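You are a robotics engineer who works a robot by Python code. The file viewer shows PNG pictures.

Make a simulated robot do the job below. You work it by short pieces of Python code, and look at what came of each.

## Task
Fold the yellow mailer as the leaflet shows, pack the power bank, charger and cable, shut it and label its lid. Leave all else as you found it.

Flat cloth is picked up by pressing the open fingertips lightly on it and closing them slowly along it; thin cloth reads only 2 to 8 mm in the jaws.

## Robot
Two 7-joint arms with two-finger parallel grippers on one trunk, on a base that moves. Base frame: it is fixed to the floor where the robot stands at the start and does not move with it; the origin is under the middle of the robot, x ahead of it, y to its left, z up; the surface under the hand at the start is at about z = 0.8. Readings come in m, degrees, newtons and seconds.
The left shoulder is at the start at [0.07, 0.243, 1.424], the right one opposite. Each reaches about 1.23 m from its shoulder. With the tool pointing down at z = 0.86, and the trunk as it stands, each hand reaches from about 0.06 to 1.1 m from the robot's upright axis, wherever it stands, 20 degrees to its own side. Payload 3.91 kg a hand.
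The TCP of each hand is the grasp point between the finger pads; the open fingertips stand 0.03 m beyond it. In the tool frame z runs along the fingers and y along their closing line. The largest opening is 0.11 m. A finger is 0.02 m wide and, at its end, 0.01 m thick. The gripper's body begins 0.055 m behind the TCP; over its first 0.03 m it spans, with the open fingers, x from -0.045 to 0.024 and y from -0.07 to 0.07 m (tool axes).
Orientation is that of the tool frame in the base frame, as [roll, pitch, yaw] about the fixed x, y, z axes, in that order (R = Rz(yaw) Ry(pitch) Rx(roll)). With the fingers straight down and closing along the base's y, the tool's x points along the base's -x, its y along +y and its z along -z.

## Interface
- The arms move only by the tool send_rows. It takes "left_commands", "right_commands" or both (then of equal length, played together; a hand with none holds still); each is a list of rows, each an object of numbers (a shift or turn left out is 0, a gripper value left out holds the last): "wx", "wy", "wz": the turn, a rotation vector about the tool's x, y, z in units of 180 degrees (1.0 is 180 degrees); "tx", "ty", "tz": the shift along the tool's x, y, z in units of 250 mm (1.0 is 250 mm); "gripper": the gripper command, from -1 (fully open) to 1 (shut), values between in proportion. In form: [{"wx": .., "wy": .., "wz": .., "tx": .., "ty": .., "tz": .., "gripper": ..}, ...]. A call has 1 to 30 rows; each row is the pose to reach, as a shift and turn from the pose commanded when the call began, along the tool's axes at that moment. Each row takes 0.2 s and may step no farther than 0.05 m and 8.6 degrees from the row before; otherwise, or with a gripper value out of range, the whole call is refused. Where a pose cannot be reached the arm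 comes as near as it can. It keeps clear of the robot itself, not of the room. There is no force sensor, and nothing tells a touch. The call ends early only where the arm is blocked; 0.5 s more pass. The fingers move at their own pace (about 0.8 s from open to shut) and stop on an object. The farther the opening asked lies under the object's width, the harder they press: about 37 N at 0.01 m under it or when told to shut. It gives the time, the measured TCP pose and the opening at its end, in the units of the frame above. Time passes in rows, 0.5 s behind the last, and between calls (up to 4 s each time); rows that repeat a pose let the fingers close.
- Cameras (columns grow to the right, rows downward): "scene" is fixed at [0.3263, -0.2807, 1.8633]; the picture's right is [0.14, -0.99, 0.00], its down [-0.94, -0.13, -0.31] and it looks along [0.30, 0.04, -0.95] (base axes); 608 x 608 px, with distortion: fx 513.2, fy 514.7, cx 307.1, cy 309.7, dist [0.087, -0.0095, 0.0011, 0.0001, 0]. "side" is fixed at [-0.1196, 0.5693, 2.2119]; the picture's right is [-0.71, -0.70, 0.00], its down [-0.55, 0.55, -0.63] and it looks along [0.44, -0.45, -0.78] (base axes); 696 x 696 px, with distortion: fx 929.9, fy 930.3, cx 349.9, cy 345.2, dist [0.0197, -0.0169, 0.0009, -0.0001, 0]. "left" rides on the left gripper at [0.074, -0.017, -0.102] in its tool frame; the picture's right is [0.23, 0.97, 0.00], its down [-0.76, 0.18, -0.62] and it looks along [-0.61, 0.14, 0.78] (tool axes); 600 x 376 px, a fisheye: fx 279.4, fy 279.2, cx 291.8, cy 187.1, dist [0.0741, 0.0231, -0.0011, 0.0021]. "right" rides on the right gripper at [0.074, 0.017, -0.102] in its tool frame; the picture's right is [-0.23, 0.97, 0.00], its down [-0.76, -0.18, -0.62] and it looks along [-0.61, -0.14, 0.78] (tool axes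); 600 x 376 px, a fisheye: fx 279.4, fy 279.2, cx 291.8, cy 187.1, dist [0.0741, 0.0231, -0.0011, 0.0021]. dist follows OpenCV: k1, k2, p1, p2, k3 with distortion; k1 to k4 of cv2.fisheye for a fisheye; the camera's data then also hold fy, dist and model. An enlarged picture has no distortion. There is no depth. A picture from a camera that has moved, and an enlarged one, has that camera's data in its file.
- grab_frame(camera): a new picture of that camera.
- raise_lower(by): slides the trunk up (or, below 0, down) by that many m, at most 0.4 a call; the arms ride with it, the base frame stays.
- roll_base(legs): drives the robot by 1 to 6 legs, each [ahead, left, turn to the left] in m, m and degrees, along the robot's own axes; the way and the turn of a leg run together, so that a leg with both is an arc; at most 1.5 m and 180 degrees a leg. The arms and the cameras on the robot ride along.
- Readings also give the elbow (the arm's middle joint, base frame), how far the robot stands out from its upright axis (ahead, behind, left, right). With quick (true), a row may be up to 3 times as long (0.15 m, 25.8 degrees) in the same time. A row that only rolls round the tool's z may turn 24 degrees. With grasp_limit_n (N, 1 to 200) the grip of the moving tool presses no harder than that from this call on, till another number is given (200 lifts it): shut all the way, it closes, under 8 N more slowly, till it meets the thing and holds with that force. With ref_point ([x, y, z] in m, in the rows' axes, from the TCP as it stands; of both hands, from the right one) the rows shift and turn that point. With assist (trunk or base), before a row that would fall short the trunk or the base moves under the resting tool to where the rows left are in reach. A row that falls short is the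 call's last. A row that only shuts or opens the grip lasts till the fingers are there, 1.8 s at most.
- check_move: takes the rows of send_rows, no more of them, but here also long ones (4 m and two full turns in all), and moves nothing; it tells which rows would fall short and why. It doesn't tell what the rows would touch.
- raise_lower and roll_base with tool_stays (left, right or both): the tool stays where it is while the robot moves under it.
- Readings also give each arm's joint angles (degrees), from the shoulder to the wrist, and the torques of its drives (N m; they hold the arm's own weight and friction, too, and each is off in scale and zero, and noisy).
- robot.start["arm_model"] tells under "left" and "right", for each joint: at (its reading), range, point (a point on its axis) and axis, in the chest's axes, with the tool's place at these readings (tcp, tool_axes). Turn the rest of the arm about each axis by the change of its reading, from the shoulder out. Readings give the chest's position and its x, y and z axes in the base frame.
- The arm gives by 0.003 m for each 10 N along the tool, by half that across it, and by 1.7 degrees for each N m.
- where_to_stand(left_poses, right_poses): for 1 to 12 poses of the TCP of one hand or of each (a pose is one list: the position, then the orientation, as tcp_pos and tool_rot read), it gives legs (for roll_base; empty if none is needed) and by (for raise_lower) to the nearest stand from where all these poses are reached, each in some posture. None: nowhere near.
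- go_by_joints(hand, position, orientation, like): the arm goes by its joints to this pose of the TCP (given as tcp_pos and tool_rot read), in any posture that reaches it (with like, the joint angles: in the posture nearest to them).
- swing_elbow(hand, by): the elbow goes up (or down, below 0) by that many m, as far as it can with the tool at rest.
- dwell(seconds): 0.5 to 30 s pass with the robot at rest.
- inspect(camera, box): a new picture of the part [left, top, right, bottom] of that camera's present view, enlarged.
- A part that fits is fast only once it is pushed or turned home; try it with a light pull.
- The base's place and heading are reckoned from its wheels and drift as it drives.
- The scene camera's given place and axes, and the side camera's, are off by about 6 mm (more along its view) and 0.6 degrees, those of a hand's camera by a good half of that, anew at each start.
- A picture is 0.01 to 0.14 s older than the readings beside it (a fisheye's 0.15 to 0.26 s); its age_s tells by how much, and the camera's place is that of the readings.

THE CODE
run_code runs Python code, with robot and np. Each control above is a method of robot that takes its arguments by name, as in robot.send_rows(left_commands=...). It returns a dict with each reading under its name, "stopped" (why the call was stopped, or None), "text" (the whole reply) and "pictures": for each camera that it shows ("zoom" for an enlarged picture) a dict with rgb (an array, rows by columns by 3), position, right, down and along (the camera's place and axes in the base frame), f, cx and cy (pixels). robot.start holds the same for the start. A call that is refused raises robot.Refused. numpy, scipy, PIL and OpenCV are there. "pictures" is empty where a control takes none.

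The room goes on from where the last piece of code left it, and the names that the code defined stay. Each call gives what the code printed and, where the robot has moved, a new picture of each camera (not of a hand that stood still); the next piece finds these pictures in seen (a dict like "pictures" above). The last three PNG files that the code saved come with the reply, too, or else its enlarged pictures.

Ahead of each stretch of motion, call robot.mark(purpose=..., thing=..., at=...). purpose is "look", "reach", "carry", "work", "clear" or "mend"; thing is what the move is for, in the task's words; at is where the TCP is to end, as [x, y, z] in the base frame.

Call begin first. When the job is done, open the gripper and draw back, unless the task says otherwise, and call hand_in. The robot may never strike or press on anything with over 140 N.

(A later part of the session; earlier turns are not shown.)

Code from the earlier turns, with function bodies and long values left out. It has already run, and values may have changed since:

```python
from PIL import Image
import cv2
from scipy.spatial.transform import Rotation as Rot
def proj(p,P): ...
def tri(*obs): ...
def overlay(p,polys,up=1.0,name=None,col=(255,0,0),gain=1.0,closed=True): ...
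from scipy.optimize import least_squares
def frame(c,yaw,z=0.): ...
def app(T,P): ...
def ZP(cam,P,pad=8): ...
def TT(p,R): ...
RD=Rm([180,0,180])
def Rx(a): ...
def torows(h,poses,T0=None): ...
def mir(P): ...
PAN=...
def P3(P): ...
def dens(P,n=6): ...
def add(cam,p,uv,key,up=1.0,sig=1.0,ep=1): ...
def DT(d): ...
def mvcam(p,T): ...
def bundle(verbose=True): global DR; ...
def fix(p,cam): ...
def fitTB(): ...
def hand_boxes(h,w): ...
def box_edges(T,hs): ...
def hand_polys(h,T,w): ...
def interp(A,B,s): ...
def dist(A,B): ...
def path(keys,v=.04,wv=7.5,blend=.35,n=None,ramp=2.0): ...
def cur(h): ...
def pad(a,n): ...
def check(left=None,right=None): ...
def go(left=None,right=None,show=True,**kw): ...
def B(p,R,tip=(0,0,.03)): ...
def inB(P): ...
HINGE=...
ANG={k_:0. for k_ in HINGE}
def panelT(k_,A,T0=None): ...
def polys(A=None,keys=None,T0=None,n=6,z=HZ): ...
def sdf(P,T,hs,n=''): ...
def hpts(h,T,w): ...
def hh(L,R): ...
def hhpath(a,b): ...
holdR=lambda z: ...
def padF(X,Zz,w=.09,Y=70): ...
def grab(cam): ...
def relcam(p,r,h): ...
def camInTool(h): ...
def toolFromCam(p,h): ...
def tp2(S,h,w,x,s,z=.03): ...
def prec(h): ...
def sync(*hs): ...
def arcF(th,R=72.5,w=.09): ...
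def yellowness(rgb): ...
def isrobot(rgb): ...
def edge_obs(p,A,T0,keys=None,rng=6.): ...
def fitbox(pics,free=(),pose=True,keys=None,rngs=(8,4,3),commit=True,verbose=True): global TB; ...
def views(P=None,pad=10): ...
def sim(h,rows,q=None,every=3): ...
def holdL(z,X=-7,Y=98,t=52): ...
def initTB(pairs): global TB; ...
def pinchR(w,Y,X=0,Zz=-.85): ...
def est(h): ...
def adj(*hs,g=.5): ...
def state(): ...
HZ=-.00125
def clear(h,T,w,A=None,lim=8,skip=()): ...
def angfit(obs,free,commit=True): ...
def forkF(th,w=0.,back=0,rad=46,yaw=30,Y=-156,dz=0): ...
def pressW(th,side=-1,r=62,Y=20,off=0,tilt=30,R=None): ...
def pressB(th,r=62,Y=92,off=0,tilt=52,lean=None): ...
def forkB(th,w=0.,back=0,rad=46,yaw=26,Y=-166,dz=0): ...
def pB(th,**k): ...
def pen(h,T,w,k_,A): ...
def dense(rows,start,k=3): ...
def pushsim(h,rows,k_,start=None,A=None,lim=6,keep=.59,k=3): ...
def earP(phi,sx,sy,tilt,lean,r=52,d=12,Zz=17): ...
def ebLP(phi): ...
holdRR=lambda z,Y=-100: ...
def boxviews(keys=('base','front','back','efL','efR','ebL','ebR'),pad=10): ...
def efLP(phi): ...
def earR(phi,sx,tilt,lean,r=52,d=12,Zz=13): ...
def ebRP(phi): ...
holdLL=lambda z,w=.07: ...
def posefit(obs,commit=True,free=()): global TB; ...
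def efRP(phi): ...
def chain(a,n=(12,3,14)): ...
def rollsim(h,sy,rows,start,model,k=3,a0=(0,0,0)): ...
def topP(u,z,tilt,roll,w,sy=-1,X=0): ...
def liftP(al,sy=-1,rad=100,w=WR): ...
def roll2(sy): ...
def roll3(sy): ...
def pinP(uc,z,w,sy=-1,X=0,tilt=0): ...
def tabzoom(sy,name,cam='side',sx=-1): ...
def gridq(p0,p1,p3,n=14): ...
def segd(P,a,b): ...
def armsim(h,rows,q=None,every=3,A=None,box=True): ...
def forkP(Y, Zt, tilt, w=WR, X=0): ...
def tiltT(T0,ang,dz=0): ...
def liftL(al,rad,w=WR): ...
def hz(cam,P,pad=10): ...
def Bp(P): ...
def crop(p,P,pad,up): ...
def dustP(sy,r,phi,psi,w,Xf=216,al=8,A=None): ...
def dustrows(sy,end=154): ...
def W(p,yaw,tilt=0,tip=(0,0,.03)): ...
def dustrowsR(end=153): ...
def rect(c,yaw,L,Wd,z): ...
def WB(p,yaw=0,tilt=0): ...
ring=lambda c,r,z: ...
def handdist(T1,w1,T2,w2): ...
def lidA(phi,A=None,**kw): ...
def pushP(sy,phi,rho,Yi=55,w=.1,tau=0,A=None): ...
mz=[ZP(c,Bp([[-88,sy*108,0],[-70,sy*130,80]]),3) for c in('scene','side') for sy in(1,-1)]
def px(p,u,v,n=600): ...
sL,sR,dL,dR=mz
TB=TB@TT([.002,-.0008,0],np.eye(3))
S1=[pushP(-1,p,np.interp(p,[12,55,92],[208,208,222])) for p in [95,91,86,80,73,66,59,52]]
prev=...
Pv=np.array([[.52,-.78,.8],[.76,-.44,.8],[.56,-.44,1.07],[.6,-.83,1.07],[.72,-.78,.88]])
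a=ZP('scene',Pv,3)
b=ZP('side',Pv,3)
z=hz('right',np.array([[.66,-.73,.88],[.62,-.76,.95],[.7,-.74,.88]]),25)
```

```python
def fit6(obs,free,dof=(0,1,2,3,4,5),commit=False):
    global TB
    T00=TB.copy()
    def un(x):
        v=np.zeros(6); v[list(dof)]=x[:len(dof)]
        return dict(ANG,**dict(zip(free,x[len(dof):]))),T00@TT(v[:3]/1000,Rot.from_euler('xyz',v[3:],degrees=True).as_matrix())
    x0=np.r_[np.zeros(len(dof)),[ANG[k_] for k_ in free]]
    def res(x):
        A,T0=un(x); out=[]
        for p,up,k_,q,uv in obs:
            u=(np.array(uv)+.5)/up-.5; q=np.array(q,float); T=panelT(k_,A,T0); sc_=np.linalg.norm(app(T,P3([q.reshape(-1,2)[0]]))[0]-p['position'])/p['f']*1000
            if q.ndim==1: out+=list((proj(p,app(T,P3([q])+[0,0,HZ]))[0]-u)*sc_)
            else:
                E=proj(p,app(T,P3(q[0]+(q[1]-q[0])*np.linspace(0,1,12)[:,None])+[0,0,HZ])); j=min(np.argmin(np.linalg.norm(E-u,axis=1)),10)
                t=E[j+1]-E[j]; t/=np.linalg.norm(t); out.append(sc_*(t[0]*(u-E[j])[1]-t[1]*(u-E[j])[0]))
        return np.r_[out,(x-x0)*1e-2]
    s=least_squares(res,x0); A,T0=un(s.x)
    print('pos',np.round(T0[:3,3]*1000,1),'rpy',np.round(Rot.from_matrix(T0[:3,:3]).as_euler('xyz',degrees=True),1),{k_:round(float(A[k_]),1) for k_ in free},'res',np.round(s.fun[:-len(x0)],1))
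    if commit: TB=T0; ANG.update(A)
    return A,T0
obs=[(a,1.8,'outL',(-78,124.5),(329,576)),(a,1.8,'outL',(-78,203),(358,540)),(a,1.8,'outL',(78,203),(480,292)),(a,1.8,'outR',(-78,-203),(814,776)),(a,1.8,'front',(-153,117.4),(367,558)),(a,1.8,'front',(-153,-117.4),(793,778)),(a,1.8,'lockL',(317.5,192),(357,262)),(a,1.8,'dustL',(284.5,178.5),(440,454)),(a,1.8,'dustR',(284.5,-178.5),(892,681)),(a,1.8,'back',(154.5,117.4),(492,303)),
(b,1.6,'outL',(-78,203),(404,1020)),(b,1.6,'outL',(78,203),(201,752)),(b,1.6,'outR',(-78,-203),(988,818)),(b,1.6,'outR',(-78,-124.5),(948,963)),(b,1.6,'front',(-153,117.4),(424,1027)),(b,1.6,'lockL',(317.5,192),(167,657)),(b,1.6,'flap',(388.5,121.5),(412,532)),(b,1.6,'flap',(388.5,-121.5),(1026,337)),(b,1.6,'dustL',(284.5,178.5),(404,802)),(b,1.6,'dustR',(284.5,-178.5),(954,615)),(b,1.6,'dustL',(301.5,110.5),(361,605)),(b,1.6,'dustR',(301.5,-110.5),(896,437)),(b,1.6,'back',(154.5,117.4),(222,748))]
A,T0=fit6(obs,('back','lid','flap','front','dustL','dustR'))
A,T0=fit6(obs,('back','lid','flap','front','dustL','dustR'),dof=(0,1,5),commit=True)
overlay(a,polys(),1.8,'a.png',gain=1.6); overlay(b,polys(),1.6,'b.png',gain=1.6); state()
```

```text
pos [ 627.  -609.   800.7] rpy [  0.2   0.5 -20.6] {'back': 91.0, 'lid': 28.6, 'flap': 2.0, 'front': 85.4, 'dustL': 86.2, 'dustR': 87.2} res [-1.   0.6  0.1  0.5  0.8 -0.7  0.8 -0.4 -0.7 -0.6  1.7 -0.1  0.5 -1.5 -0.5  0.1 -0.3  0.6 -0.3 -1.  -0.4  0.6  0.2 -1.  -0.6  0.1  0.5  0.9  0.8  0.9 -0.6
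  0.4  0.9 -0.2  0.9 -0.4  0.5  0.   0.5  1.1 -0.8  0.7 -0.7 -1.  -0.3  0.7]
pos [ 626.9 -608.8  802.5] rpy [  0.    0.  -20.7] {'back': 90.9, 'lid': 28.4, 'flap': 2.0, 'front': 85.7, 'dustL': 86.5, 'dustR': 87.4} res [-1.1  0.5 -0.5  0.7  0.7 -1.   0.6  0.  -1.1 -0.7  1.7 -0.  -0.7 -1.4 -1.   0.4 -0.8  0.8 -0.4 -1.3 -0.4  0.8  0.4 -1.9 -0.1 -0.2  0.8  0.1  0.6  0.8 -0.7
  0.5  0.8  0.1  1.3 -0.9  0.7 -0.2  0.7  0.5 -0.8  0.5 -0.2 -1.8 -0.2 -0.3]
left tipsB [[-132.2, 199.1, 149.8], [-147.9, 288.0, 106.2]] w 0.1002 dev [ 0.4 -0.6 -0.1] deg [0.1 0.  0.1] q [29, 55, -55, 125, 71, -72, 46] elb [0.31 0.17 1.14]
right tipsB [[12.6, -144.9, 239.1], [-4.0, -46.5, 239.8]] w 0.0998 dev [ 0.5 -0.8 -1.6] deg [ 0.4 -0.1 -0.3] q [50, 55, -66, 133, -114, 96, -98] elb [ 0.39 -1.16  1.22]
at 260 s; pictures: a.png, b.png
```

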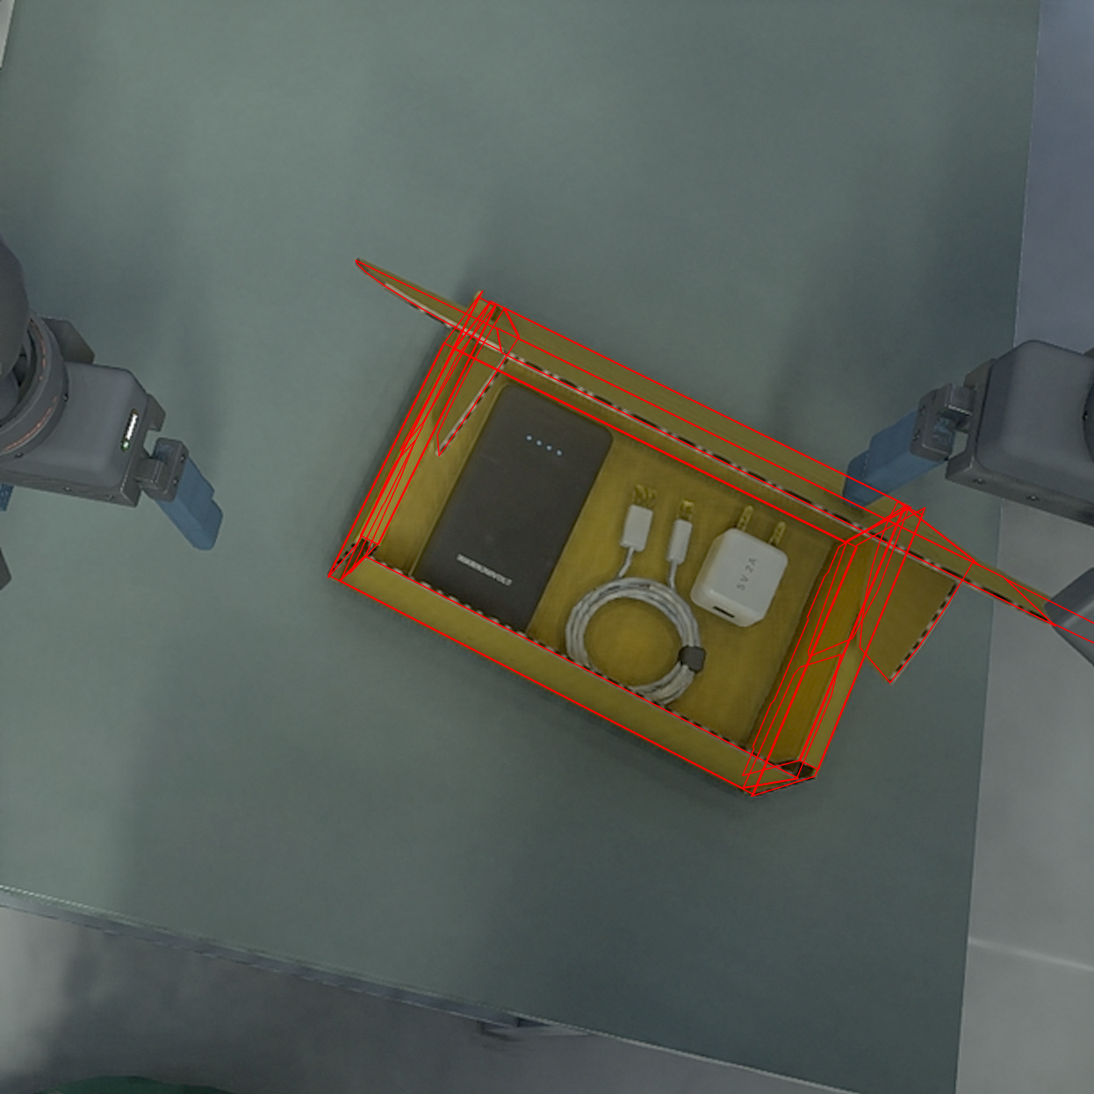

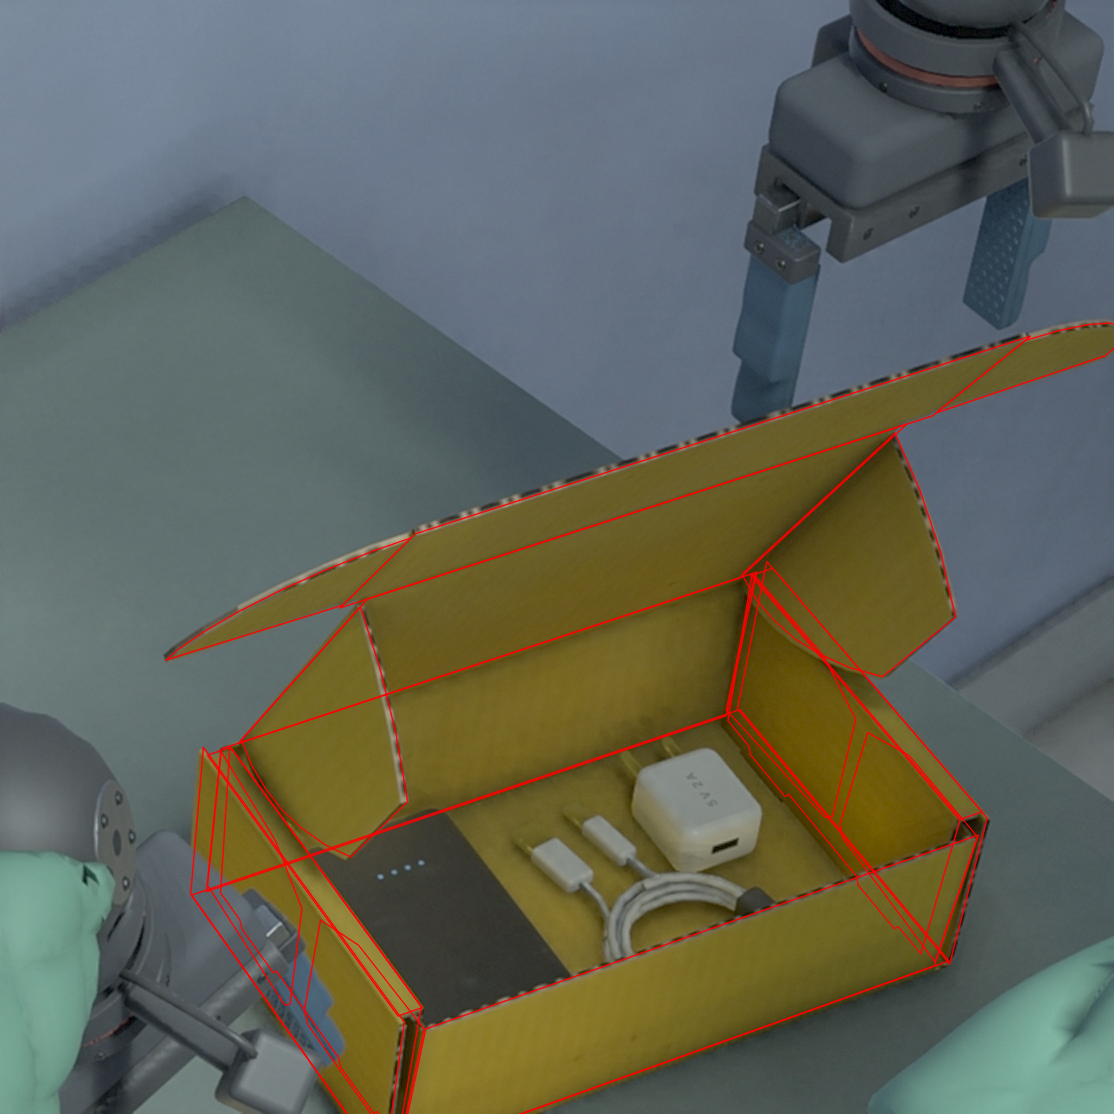

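```python
ANG.update(back=90,flap=1,front=86,dustL=88,dustR=88)
r0=cur('right')
S1b=[]
for i,(p,rho) in enumerate([(57,186),(51,184),(44,182),(36,181),(28,180),(21,179),(15,178),(10,177.5),(7,177)]):
    T,w=pushP(-1,p,rho,46,.1); s=min(1,(i+1)/4)
    R=interp(r0[0],T,s)[:3,:3]; c=app(T,[.01,.05,.03]); S1b.append((TT(np.ravel(c)-R@[.01,.05,.03],R),w))
armsim('right',S1b+[pushP(-1,5,190,41,.098,t) for t in(10,20,33)],every=2,box=False)
print([ (p,clear('left',*cur('left'),lidA(p),25)) for p in(45,30,15,5)])
check(None,S1b)
robot.mark(purpose='work',thing='lid of the yellow mailer: swing it shut',at=S1b[-1][0][:3,3].tolist())
go(None,S1b)
ANG.update(lidA(7))
a,b=views(pad=15)
overlay(a,polys(),1.6,'a.png',gain=1.4); overlay(b,polys(),1.5,'b.png',gain=1.4)
pl=grab('left'); overlay(pl,polys(),2,'c.png',gain=1.6)
```

```text
0 [49, 55, -67, 132, -114, 96, -96] e0.000 elb [ 0.39 -1.15  1.22] minz 235 {}
2 [46, 55, -68, 134, -118, 95, -88] e0.000 elb [ 0.38 -1.15  1.2 ] minz 206 {}
4 [42, 54, -71, 135, -124, 93, -84] e0.000 elb [ 0.37 -1.15  1.18] minz 164 {}
6 [39, 53, -73, 133, -128, 91, -84] e0.000 elb [ 0.36 -1.14  1.16] minz 126 {}
8 [38, 53, -74, 132, -131, 89, -85] e0.000 elb [ 0.35 -1.14  1.15] minz 101 {}
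10 [30, 60, -72, 133, -135, 63, -88] e0.000 elb [ 0.29 -1.18  1.17] minz 59 {}
11 [25, 63, -71, 131, -136, 45, -92] e0.000 elb [ 0.25 -1.2   1.18] minz 37 {}
[(45, []), (30, []), (15, []), (5, [])]
check: every row is in reach
left tipsB [[-132.2, 199.4, 149.7], [-148.0, 288.2, 106.1]] w 0.1002 dev [ 0.4 -0.3 -0.2] deg [0.1 0.  0.1] q [29, 55, -55, 125, 71, -72, 46] elb [0.31 0.17 1.14]
right tipsB [[-88.1, -145.9, 96.0], [-88.2, -46.1, 96.4]] w 0.0998 dev [ 0.6 -0.1 -2.7] deg [ 0.2 -0.1  0. ] q [38, 53, -75, 133, -132, 90, -84] elb [ 0.35 -1.15  1.15]
at 262 s; pictures: scene, right, side, a.png, b.png, c.png
```

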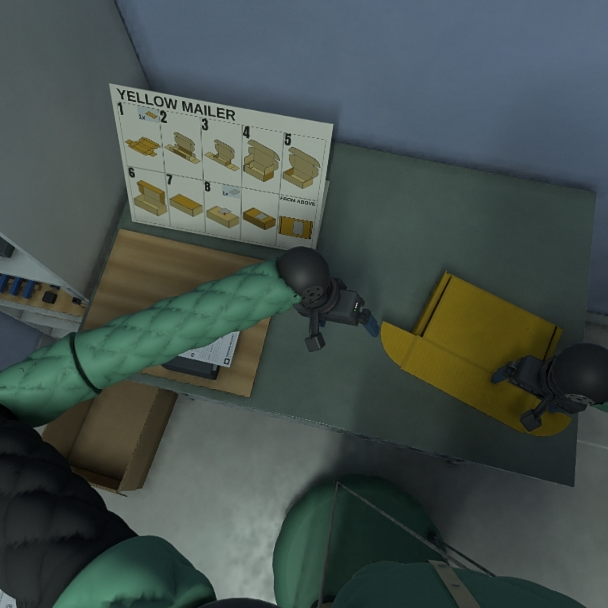

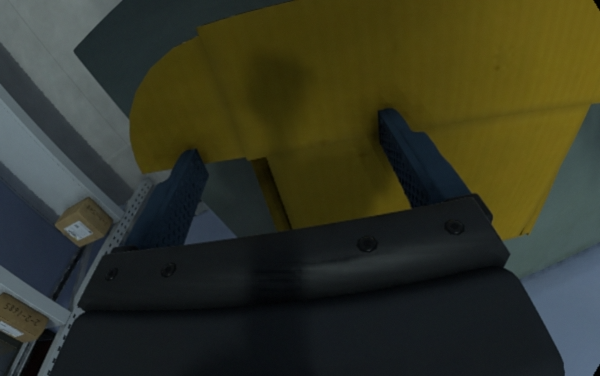

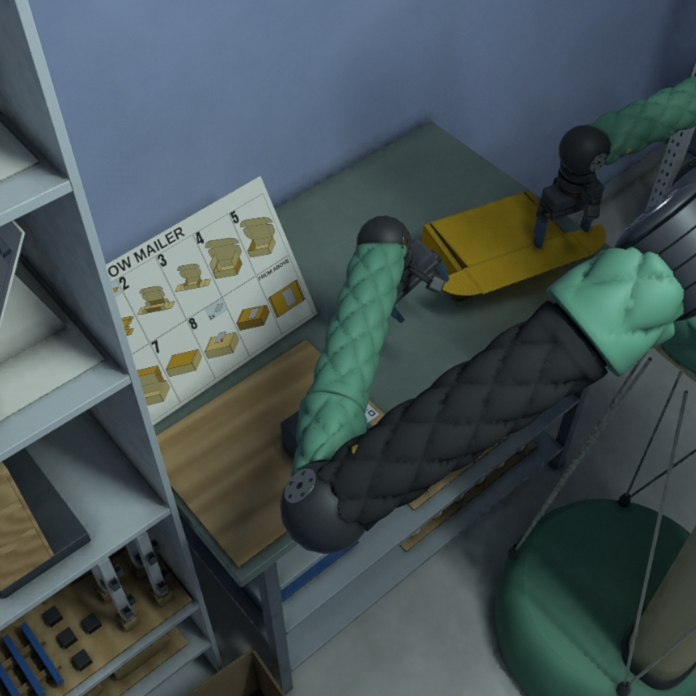

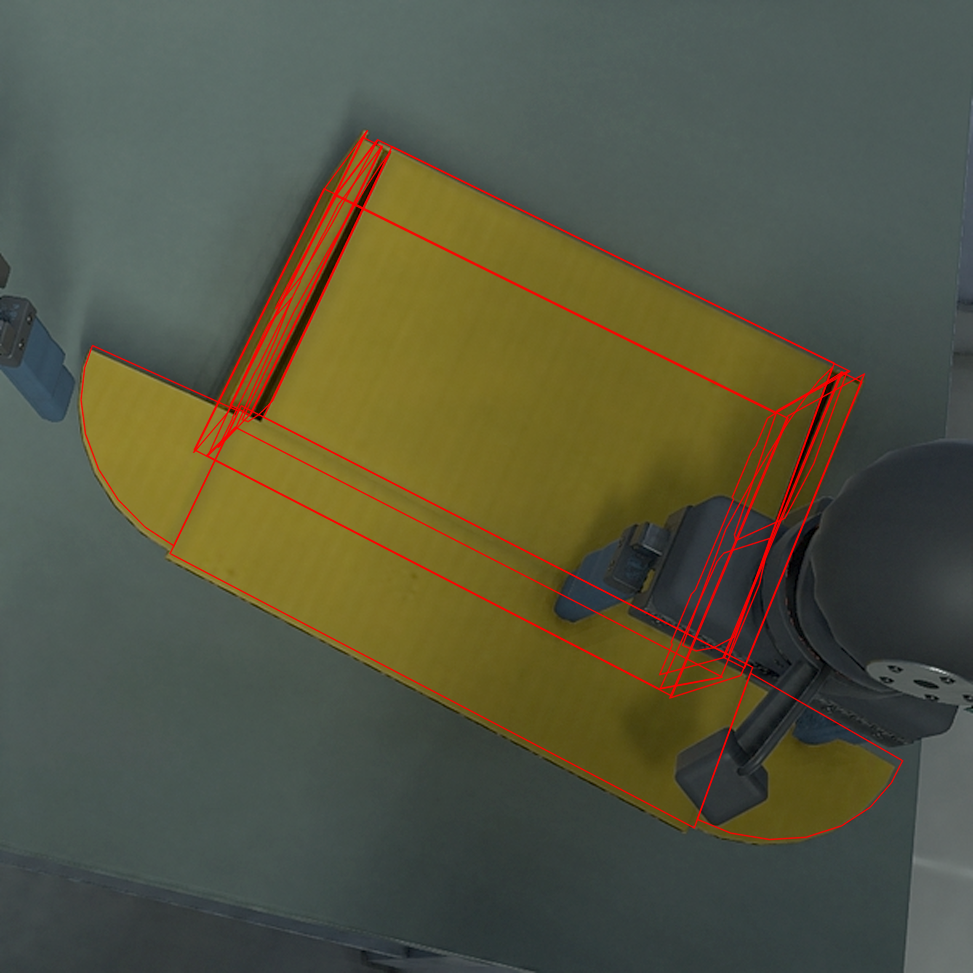

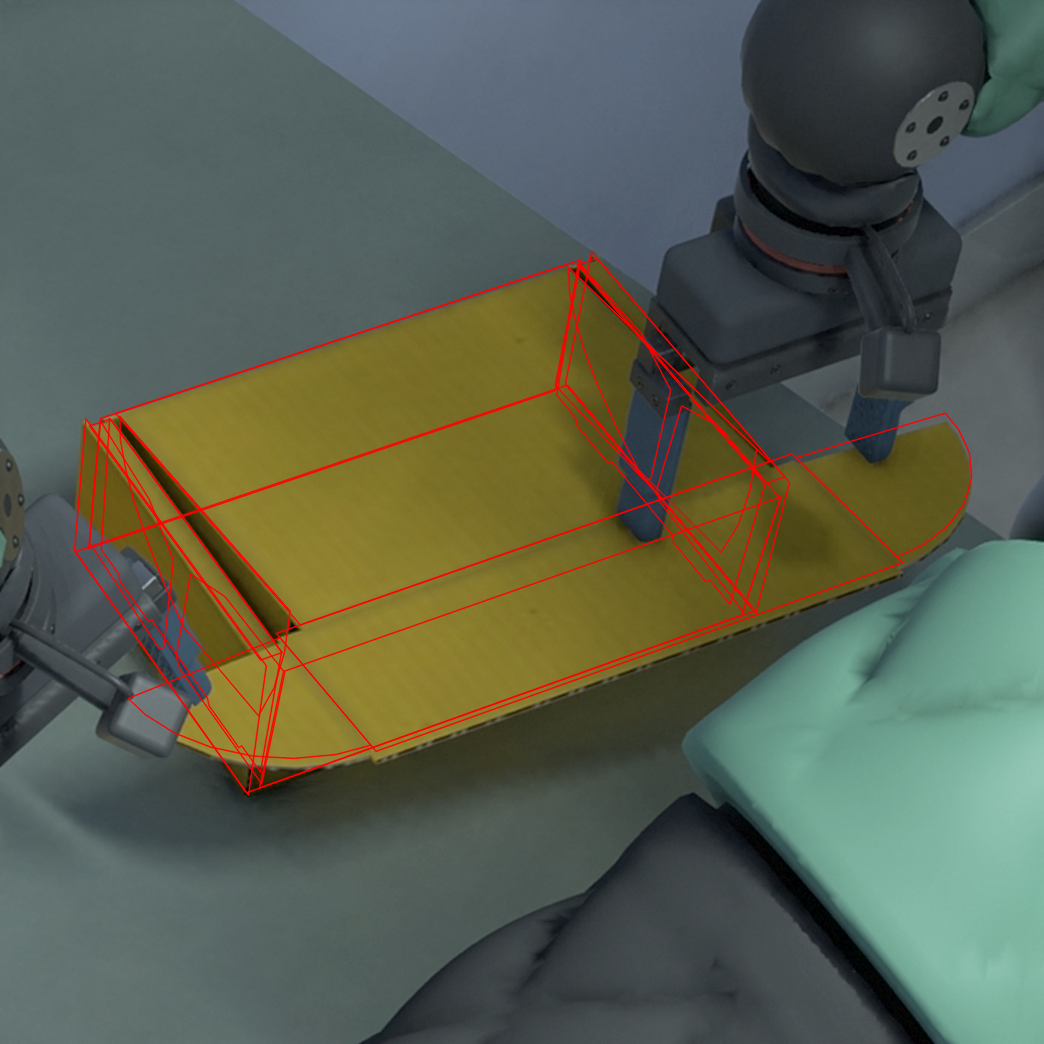

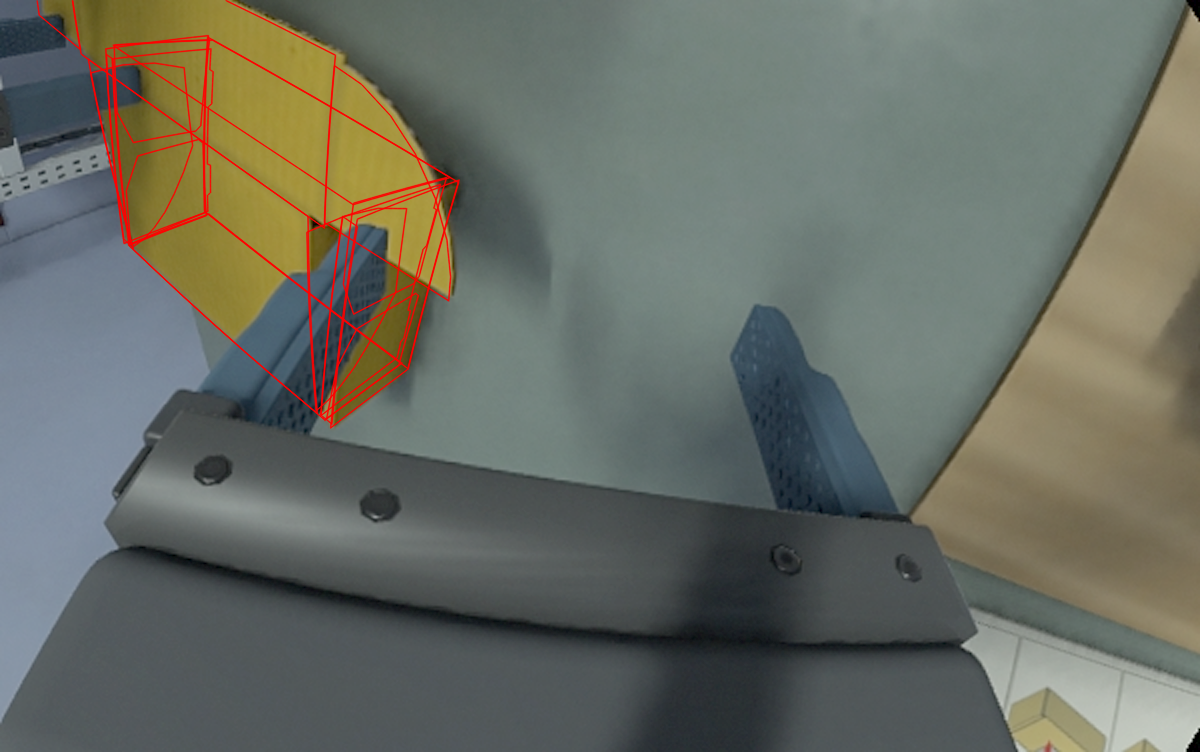

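```python
obs=[(a,1.6,'outL',(78,203),(363,133)),(a,1.6,'outR',(78,-203),(862,378)),(a,1.6,'lid',(154.5,110.5),(390,152)),(a,1.6,'lid',(154.5,-110.5),(833,373)),(a,1.6,'lockL',(317.5,192),(91,349)),(a,1.6,'flap',(388.5,121.5),(166,558)),(a,1.6,'flap',(388.5,-121.5),(687,832)),(a,1.6,'lockR',(317.5,-192),(897,766)),(a,1.6,'lid',(310.5,110.5),(262,420)),
(b,1.5,'outL',(78,203),(86,424)),(b,1.5,'outR',(78,-203),(594,257)),(b,1.5,'lid',(154.5,110.5),(121,418)),(b,1.5,'lid',(154.5,-110.5),(575,267)),(b,1.5,'flap',(388.5,121.5),(374,760)),(b,1.5,'flap',(388.5,-121.5),(902,574)),(b,1.5,'lockR',(317.5,-192),(946,421)),(b,1.5,'outL',(-78,124.5),(249,792)),(b,1.5,'lid',(310.5,110.5),(299,629))]
A,T0=fit6(obs,('back','lid','flap','lockL','lockR'),dof=(0,1,2,5))
A,T0=fit6(obs,('back','lid','flap'),dof=(0,1,5))
print(np.round(inB(app(panelT('flap',A,T0),[[.3105,0,HZ]])),1))
z1=ZP('side',Bp([[60,105,70],[90,130,80]]),5); z2=ZP('scene',Bp([[60,105,70],[90,130,80]]),5); z3=hz('left',Bp([[-90,110,95],[-70,130,0]]),10); z4=hz('right',Bp([[-90,-110,95],[-60,-130,70]]),10)
ims=[cv2.resize(overlay(p,[],1,gain=1.6),(600,600)) for p in(z1,z2,z3,z4)]
Image.fromarray(np.vstack([np.hstack(ims[:2]),np.hstack(ims[2:])])).save('c.png')
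```

```text
pos [ 625.8 -608.8  800.8] rpy [  0.   0. -21.] {'back': 90.9, 'lid': 81.9, 'flap': 3.3, 'lockL': 0.9, 'lockR': 0.8} res [ 1.7 -0.3  0.7  0.4  0.5 -0.7 -0.5 -1.8 -0.5 -0.2 -0.2 -0.2 -0.1  0.9  0.   0.7 -0.2 -0.   0.2 -1.   0.4 -0.4 -1.1 -0.4 -2.3  1.4  0.7  0.2  0.8 -0.2  0.9
  0.1 -0.8  2.6  1.1 -0.3]
pos [ 625.  -608.   802.5] rpy [  0.   0. -21.] {'back': 90.6, 'lid': 82.7, 'flap': 2.4} res [ 1.2 -0.3  0.7  0.6  0.2 -1.1 -0.4 -2.  -1.  -0.4 -0.8 -0.  -0.4  1.2  0.1  0.9 -0.9  0.3  0.3 -1.4  0.8 -0.9 -1.1 -1.1 -2.2  0.5  0.7  0.   1.  -0.4  1.2
 -0.5 -0.5  2.4  1.  -0. ]
[[-80.9   0.5  94.8]]
at 262 s; pictures: c.png
```

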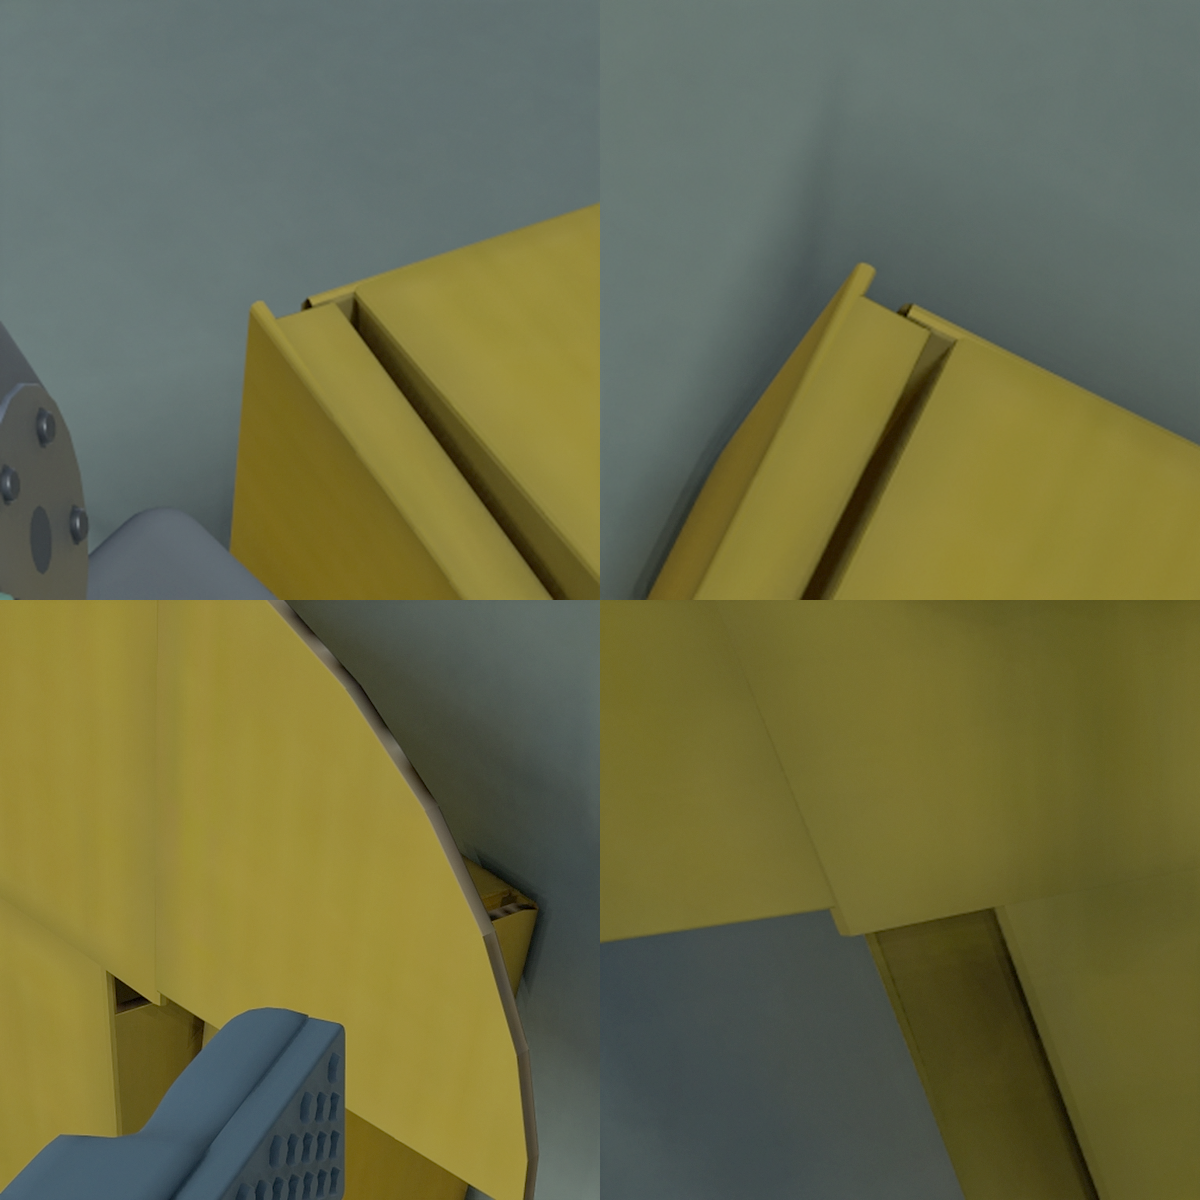

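```python
TB=frame([.6255,-.6084],-21.0,TB[2,3]); ANG.update(back=90.7,lid=82.3,flap=3)
for sy,k_ in((1,'lockL'),(-1,'lockR')):
    PAN[k_]=[(x_,y_-sy*.3) for x_,y_ in PAN[k_]]; HINGE[k_]=('flap',(0,sy*121.2),(sy,0,0))
def flapZ(X,A=None):
    P=inB(app(panelT('flap',A or ANG),[[.3105,0,-.0025],[.3885,0,-.0025]])); return float(P[0,2]+(X-P[0,0])*(P[1,2]-P[0,2])/(P[1,0]-P[0,0]))
def topZ(X,A=None): return max(flapZ(X-10,A),flapZ(X+10,A))
def inP(sy,X,Yi,Zi,tau,w): return (B([X,sy*Yi,Zi],Rx(-sy*tau)@RD,(0,-sy*w/2,.03)),w)     # by the inner fingertip's edge
def outP(sy,X,Yo,Zo,tau,w): return (B([X,sy*Yo,Zo],Rx(-sy*tau)@RD,(0,sy*w/2,.03)),w)     # by the outer fingertip's edge
XC=-111; TAU=33; WC=.098; YO=124.0
zt=topZ(XC); Yi=YO-WC*1000*np.cos(np.radians(TAU)); dz=WC*1000*np.sin(np.radians(TAU)); print(zt,Yi,dz)
adj('right',g=.8); adj('left',g=.7)
RE=[inP(-1,X,Y_,topZ(X),t,w) for X,Y_,t,w in[(-94,47,4,.103),(-101,48,9,.106),(-107,48,14,.107),(-110,47,19,.106),(XC,45,24,.104),(XC,43.5,28.5,.101),(XC,42.5,31.5,.099),(XC,Yi,TAU,WC)]]
LE=[outP(1,XC,121.2+r*np.cos(np.radians(e))+2.8*np.sin(np.radians(e)),zt-1.25-r*np.sin(np.radians(e))+1.25*np.cos(np.radians(e)),TAU,WC) for r,e in[(43,4),(44,19),(45,35),(47,51),(49,66),(50.5,77),(51.5,85)]]+[inP(1,XC,Yi,zt,TAU,WC)]
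l0=cur('left'); LS=path([l0,outP(1,XC,185,zt+30,TAU,WC),outP(1,XC,163,zt+11,TAU,WC)],v=.03,ramp=1.5)
for i,(T,w) in enumerate(dense(LS,l0,2)):
    c=clear('left',T,w,ANG,8)
    if c: print('L',i/2,c)
for h,sy,rows in(('left',1,LE),('right',-1,RE)):
    for T,w in rows:
        p=inB(app(T,[[0,-sy*w/2,.03],[0,sy*w/2,.03]])); e=np.degrees(np.arctan2(zt-1.25-p[1,2],sy*p[1,1]-121.2)); print(h,np.round(p,1).tolist(),round(e))
print([handdist(*l,*r) for l,r in zip(LE,RE)],handdist(*LS[-1],*cur('right')))
armsim('left',LS+LE,every=4,box=False); armsim('right',RE,every=3,box=False); print(len(LS))
check(LS+LE,[cur('right')]*len(LS)+RE)
```

```text
99.64674403366197 41.81028434134845 53.37462543147265
L 5.5 ['lockL/tip+1 5.8']
left [[-111.0, 82.1, 150.0], [-111.0, 164.3, 96.6]] 2
left [[-111.0, 81.5, 138.6], [-111.0, 163.7, 85.3]] 17
left [[-111.0, 77.5, 127.0], [-111.0, 159.7, 73.6]] 33
left [[-111.0, 70.8, 116.0], [-111.0, 153.0, 62.7]] 48
left [[-111.0, 61.5, 107.5], [-111.0, 143.7, 54.1]] 63
left [[-111.0, 53.1, 102.8], [-111.0, 135.3, 49.5]] 74
left [[-111.0, 46.3, 100.6], [-111.0, 128.5, 47.2]] 82
left [[-111.0, 41.8, 99.6], [-111.0, 124.0, 46.3]] 87
right [[-94.0, -47.0, 98.5], [-94.0, -149.7, 91.3]] 14
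right [[-101.0, -48.0, 98.9], [-101.0, -152.7, 82.4]] 27
right [[-107.0, -48.0, 99.4], [-107.0, -151.8, 73.5]] 39
right [[-110.0, -47.0, 99.6], [-110.0, -147.2, 65.1]] 52
right [[-111.0, -45.0, 99.6], [-111.0, -140.0, 57.3]] 65
right [[-111.0, -43.5, 99.6], [-111.0, -132.3, 51.5]] 77
right [[-111.0, -42.5, 99.6], [-111.0, -126.9, 47.9]] 84
right [[-111.0, -41.8, 99.6], [-111.0, -124.0, 46.3]] 87
[(109, 'fin+1/tip-1'), (112, 'fin+1/tip-1'), (108, 'fin+1/tip-1'), (102, 'tip+1/tip-1'), (89, 'tip+1/tip-1'), (80, 'tip+1/tip-1'), (72, 'tip+1/tip-1'), (67, 'tip+1/tip-1')] (103, 'car+1/tip-1')
0 [30, 53, -56, 124, 72, -73, 45] e0.000 elb [0.32 0.17 1.13] minz 106 {}
4 [32, 43, -59, 122, 74, -76, 42] e0.000 elb [0.37 0.1  1.08] minz 114 {}
8 [30, 42, -60, 119, 71, -73, 40] e0.000 elb [0.36 0.09 1.06] minz 71 {}
12 [29, 39, -62, 117, 68, -72, 41] e0.000 elb [0.36 0.07 1.05] minz 44 {}
13 [29, 38, -63, 117, 67, -72, 41] e0.000 elb [0.36 0.06 1.04] minz 43 {}
0 [36, 55, -74, 133, -132, 84, -85] e0.000 elb [ 0.34 -1.15  1.16] minz 93 {}
3 [30, 61, -72, 134, -136, 64, -87] e0.000 elb [ 0.28 -1.19  1.18] minz 64 {}
6 [25, 63, -71, 133, -138, 47, -90] e0.000 elb [ 0.25 -1.2   1.19] minz 45 {}
7 [25, 64, -71, 132, -138, 45, -90] e0.000 elb [ 0.25 -1.2   1.19] minz 43 {}
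6
check: every row is in reach
at 262 s; pictures: scene, side
```

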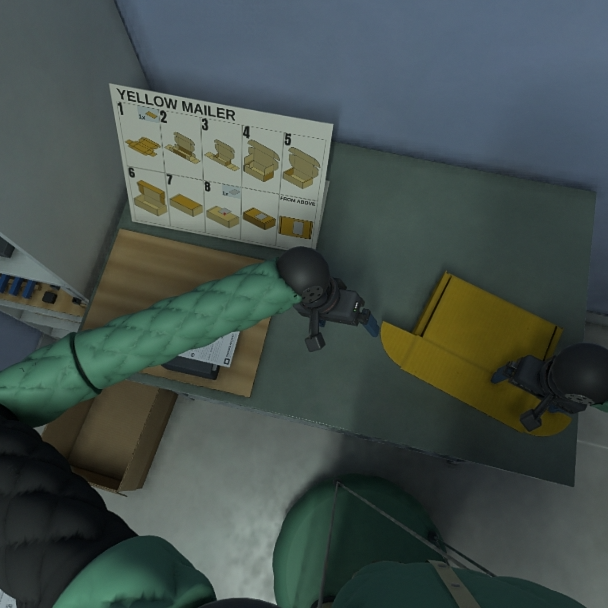

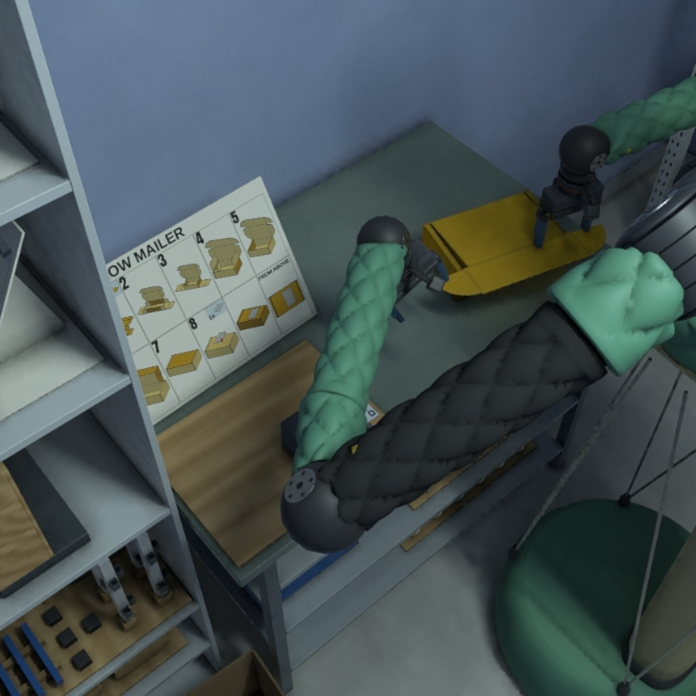

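```python
WC=.1; zt=topZ(XC)-2; Yi=YO-100*np.cos(np.radians(TAU))
RE=[inP(-1,X,Y_,topZ(X)-2,t,WC) for X,Y_,t in[(-94,49,3),(-101,52,8),(-107,54,13),(-110,53,18),(XC,49,23.5),(XC,45,28),(XC,42,31.3),(XC,Yi,TAU)]]
LE=[outP(1,XC,121.2+r*np.cos(np.radians(e))+2.8*np.sin(np.radians(e)),zt-1.25-r*np.sin(np.radians(e))+1.25*np.cos(np.radians(e)),TAU,WC) for r,e in[(43,4),(44,19),(45,35),(47,51),(49.5,66),(51.5,77),(52.5,85)]]+[inP(1,XC,Yi,zt,TAU,WC)]
robot.mark(purpose='reach',thing='left lock ear of the mailer lid',at=LS[-1][0][:3,3].tolist())
LS=[(T,WC) for T,w in LS]
go(LS,None,show=False)
robot.mark(purpose='work',thing='lock ears of the mailer lid: fold them down in line with the slots',at=LE[-1][0][:3,3].tolist())
go(LE,RE)
ANG.update(lockL=88,lockR=88)
a,b=views(pad=15); overlay(b,[],1.5,'a.png',gain=1.4)
pl=grab('left'); pr=grab('right')
Image.fromarray(np.vstack([overlay(pl,polys(keys=['lockL','outL','front']),1.7,gain=1.7),overlay(pr,polys(keys=['lockR','outR','front']),1.7,gain=1.7)])).save('b.png')
zl=hz('left',Bp([[-95,112,40],[-75,128,0]]),12); zr=hz('right',Bp([[-95,-112,40],[-75,-128,0]]),12)
Image.fromarray(np.hstack([overlay(p,[],1,gain=1.9) for p in(zl,zr)])).save('c.png')
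```

```text
left tipsB [[-111.9, 39.0, 95.7], [-112.1, 123.4, 41.4]] w 0.1003 dev [-1.  -1.  -1.8] deg [0.2 0.1 0.1] q [29, 39, -63, 118, 67, -72, 42] elb [0.36 0.06 1.05]
right tipsB [[-110.1, -126.2, 42.9], [-110.2, -41.9, 96.8]] w 0.1001 dev [ 0.9 -1.9 -0.5] deg [-0.4  0.   0.1] q [25, 63, -72, 133, -139, 47, -89] elb [ 0.25 -1.2   1.18]
at 267 s; pictures: scene, right, left, side, a.png, b.png, c.png
```

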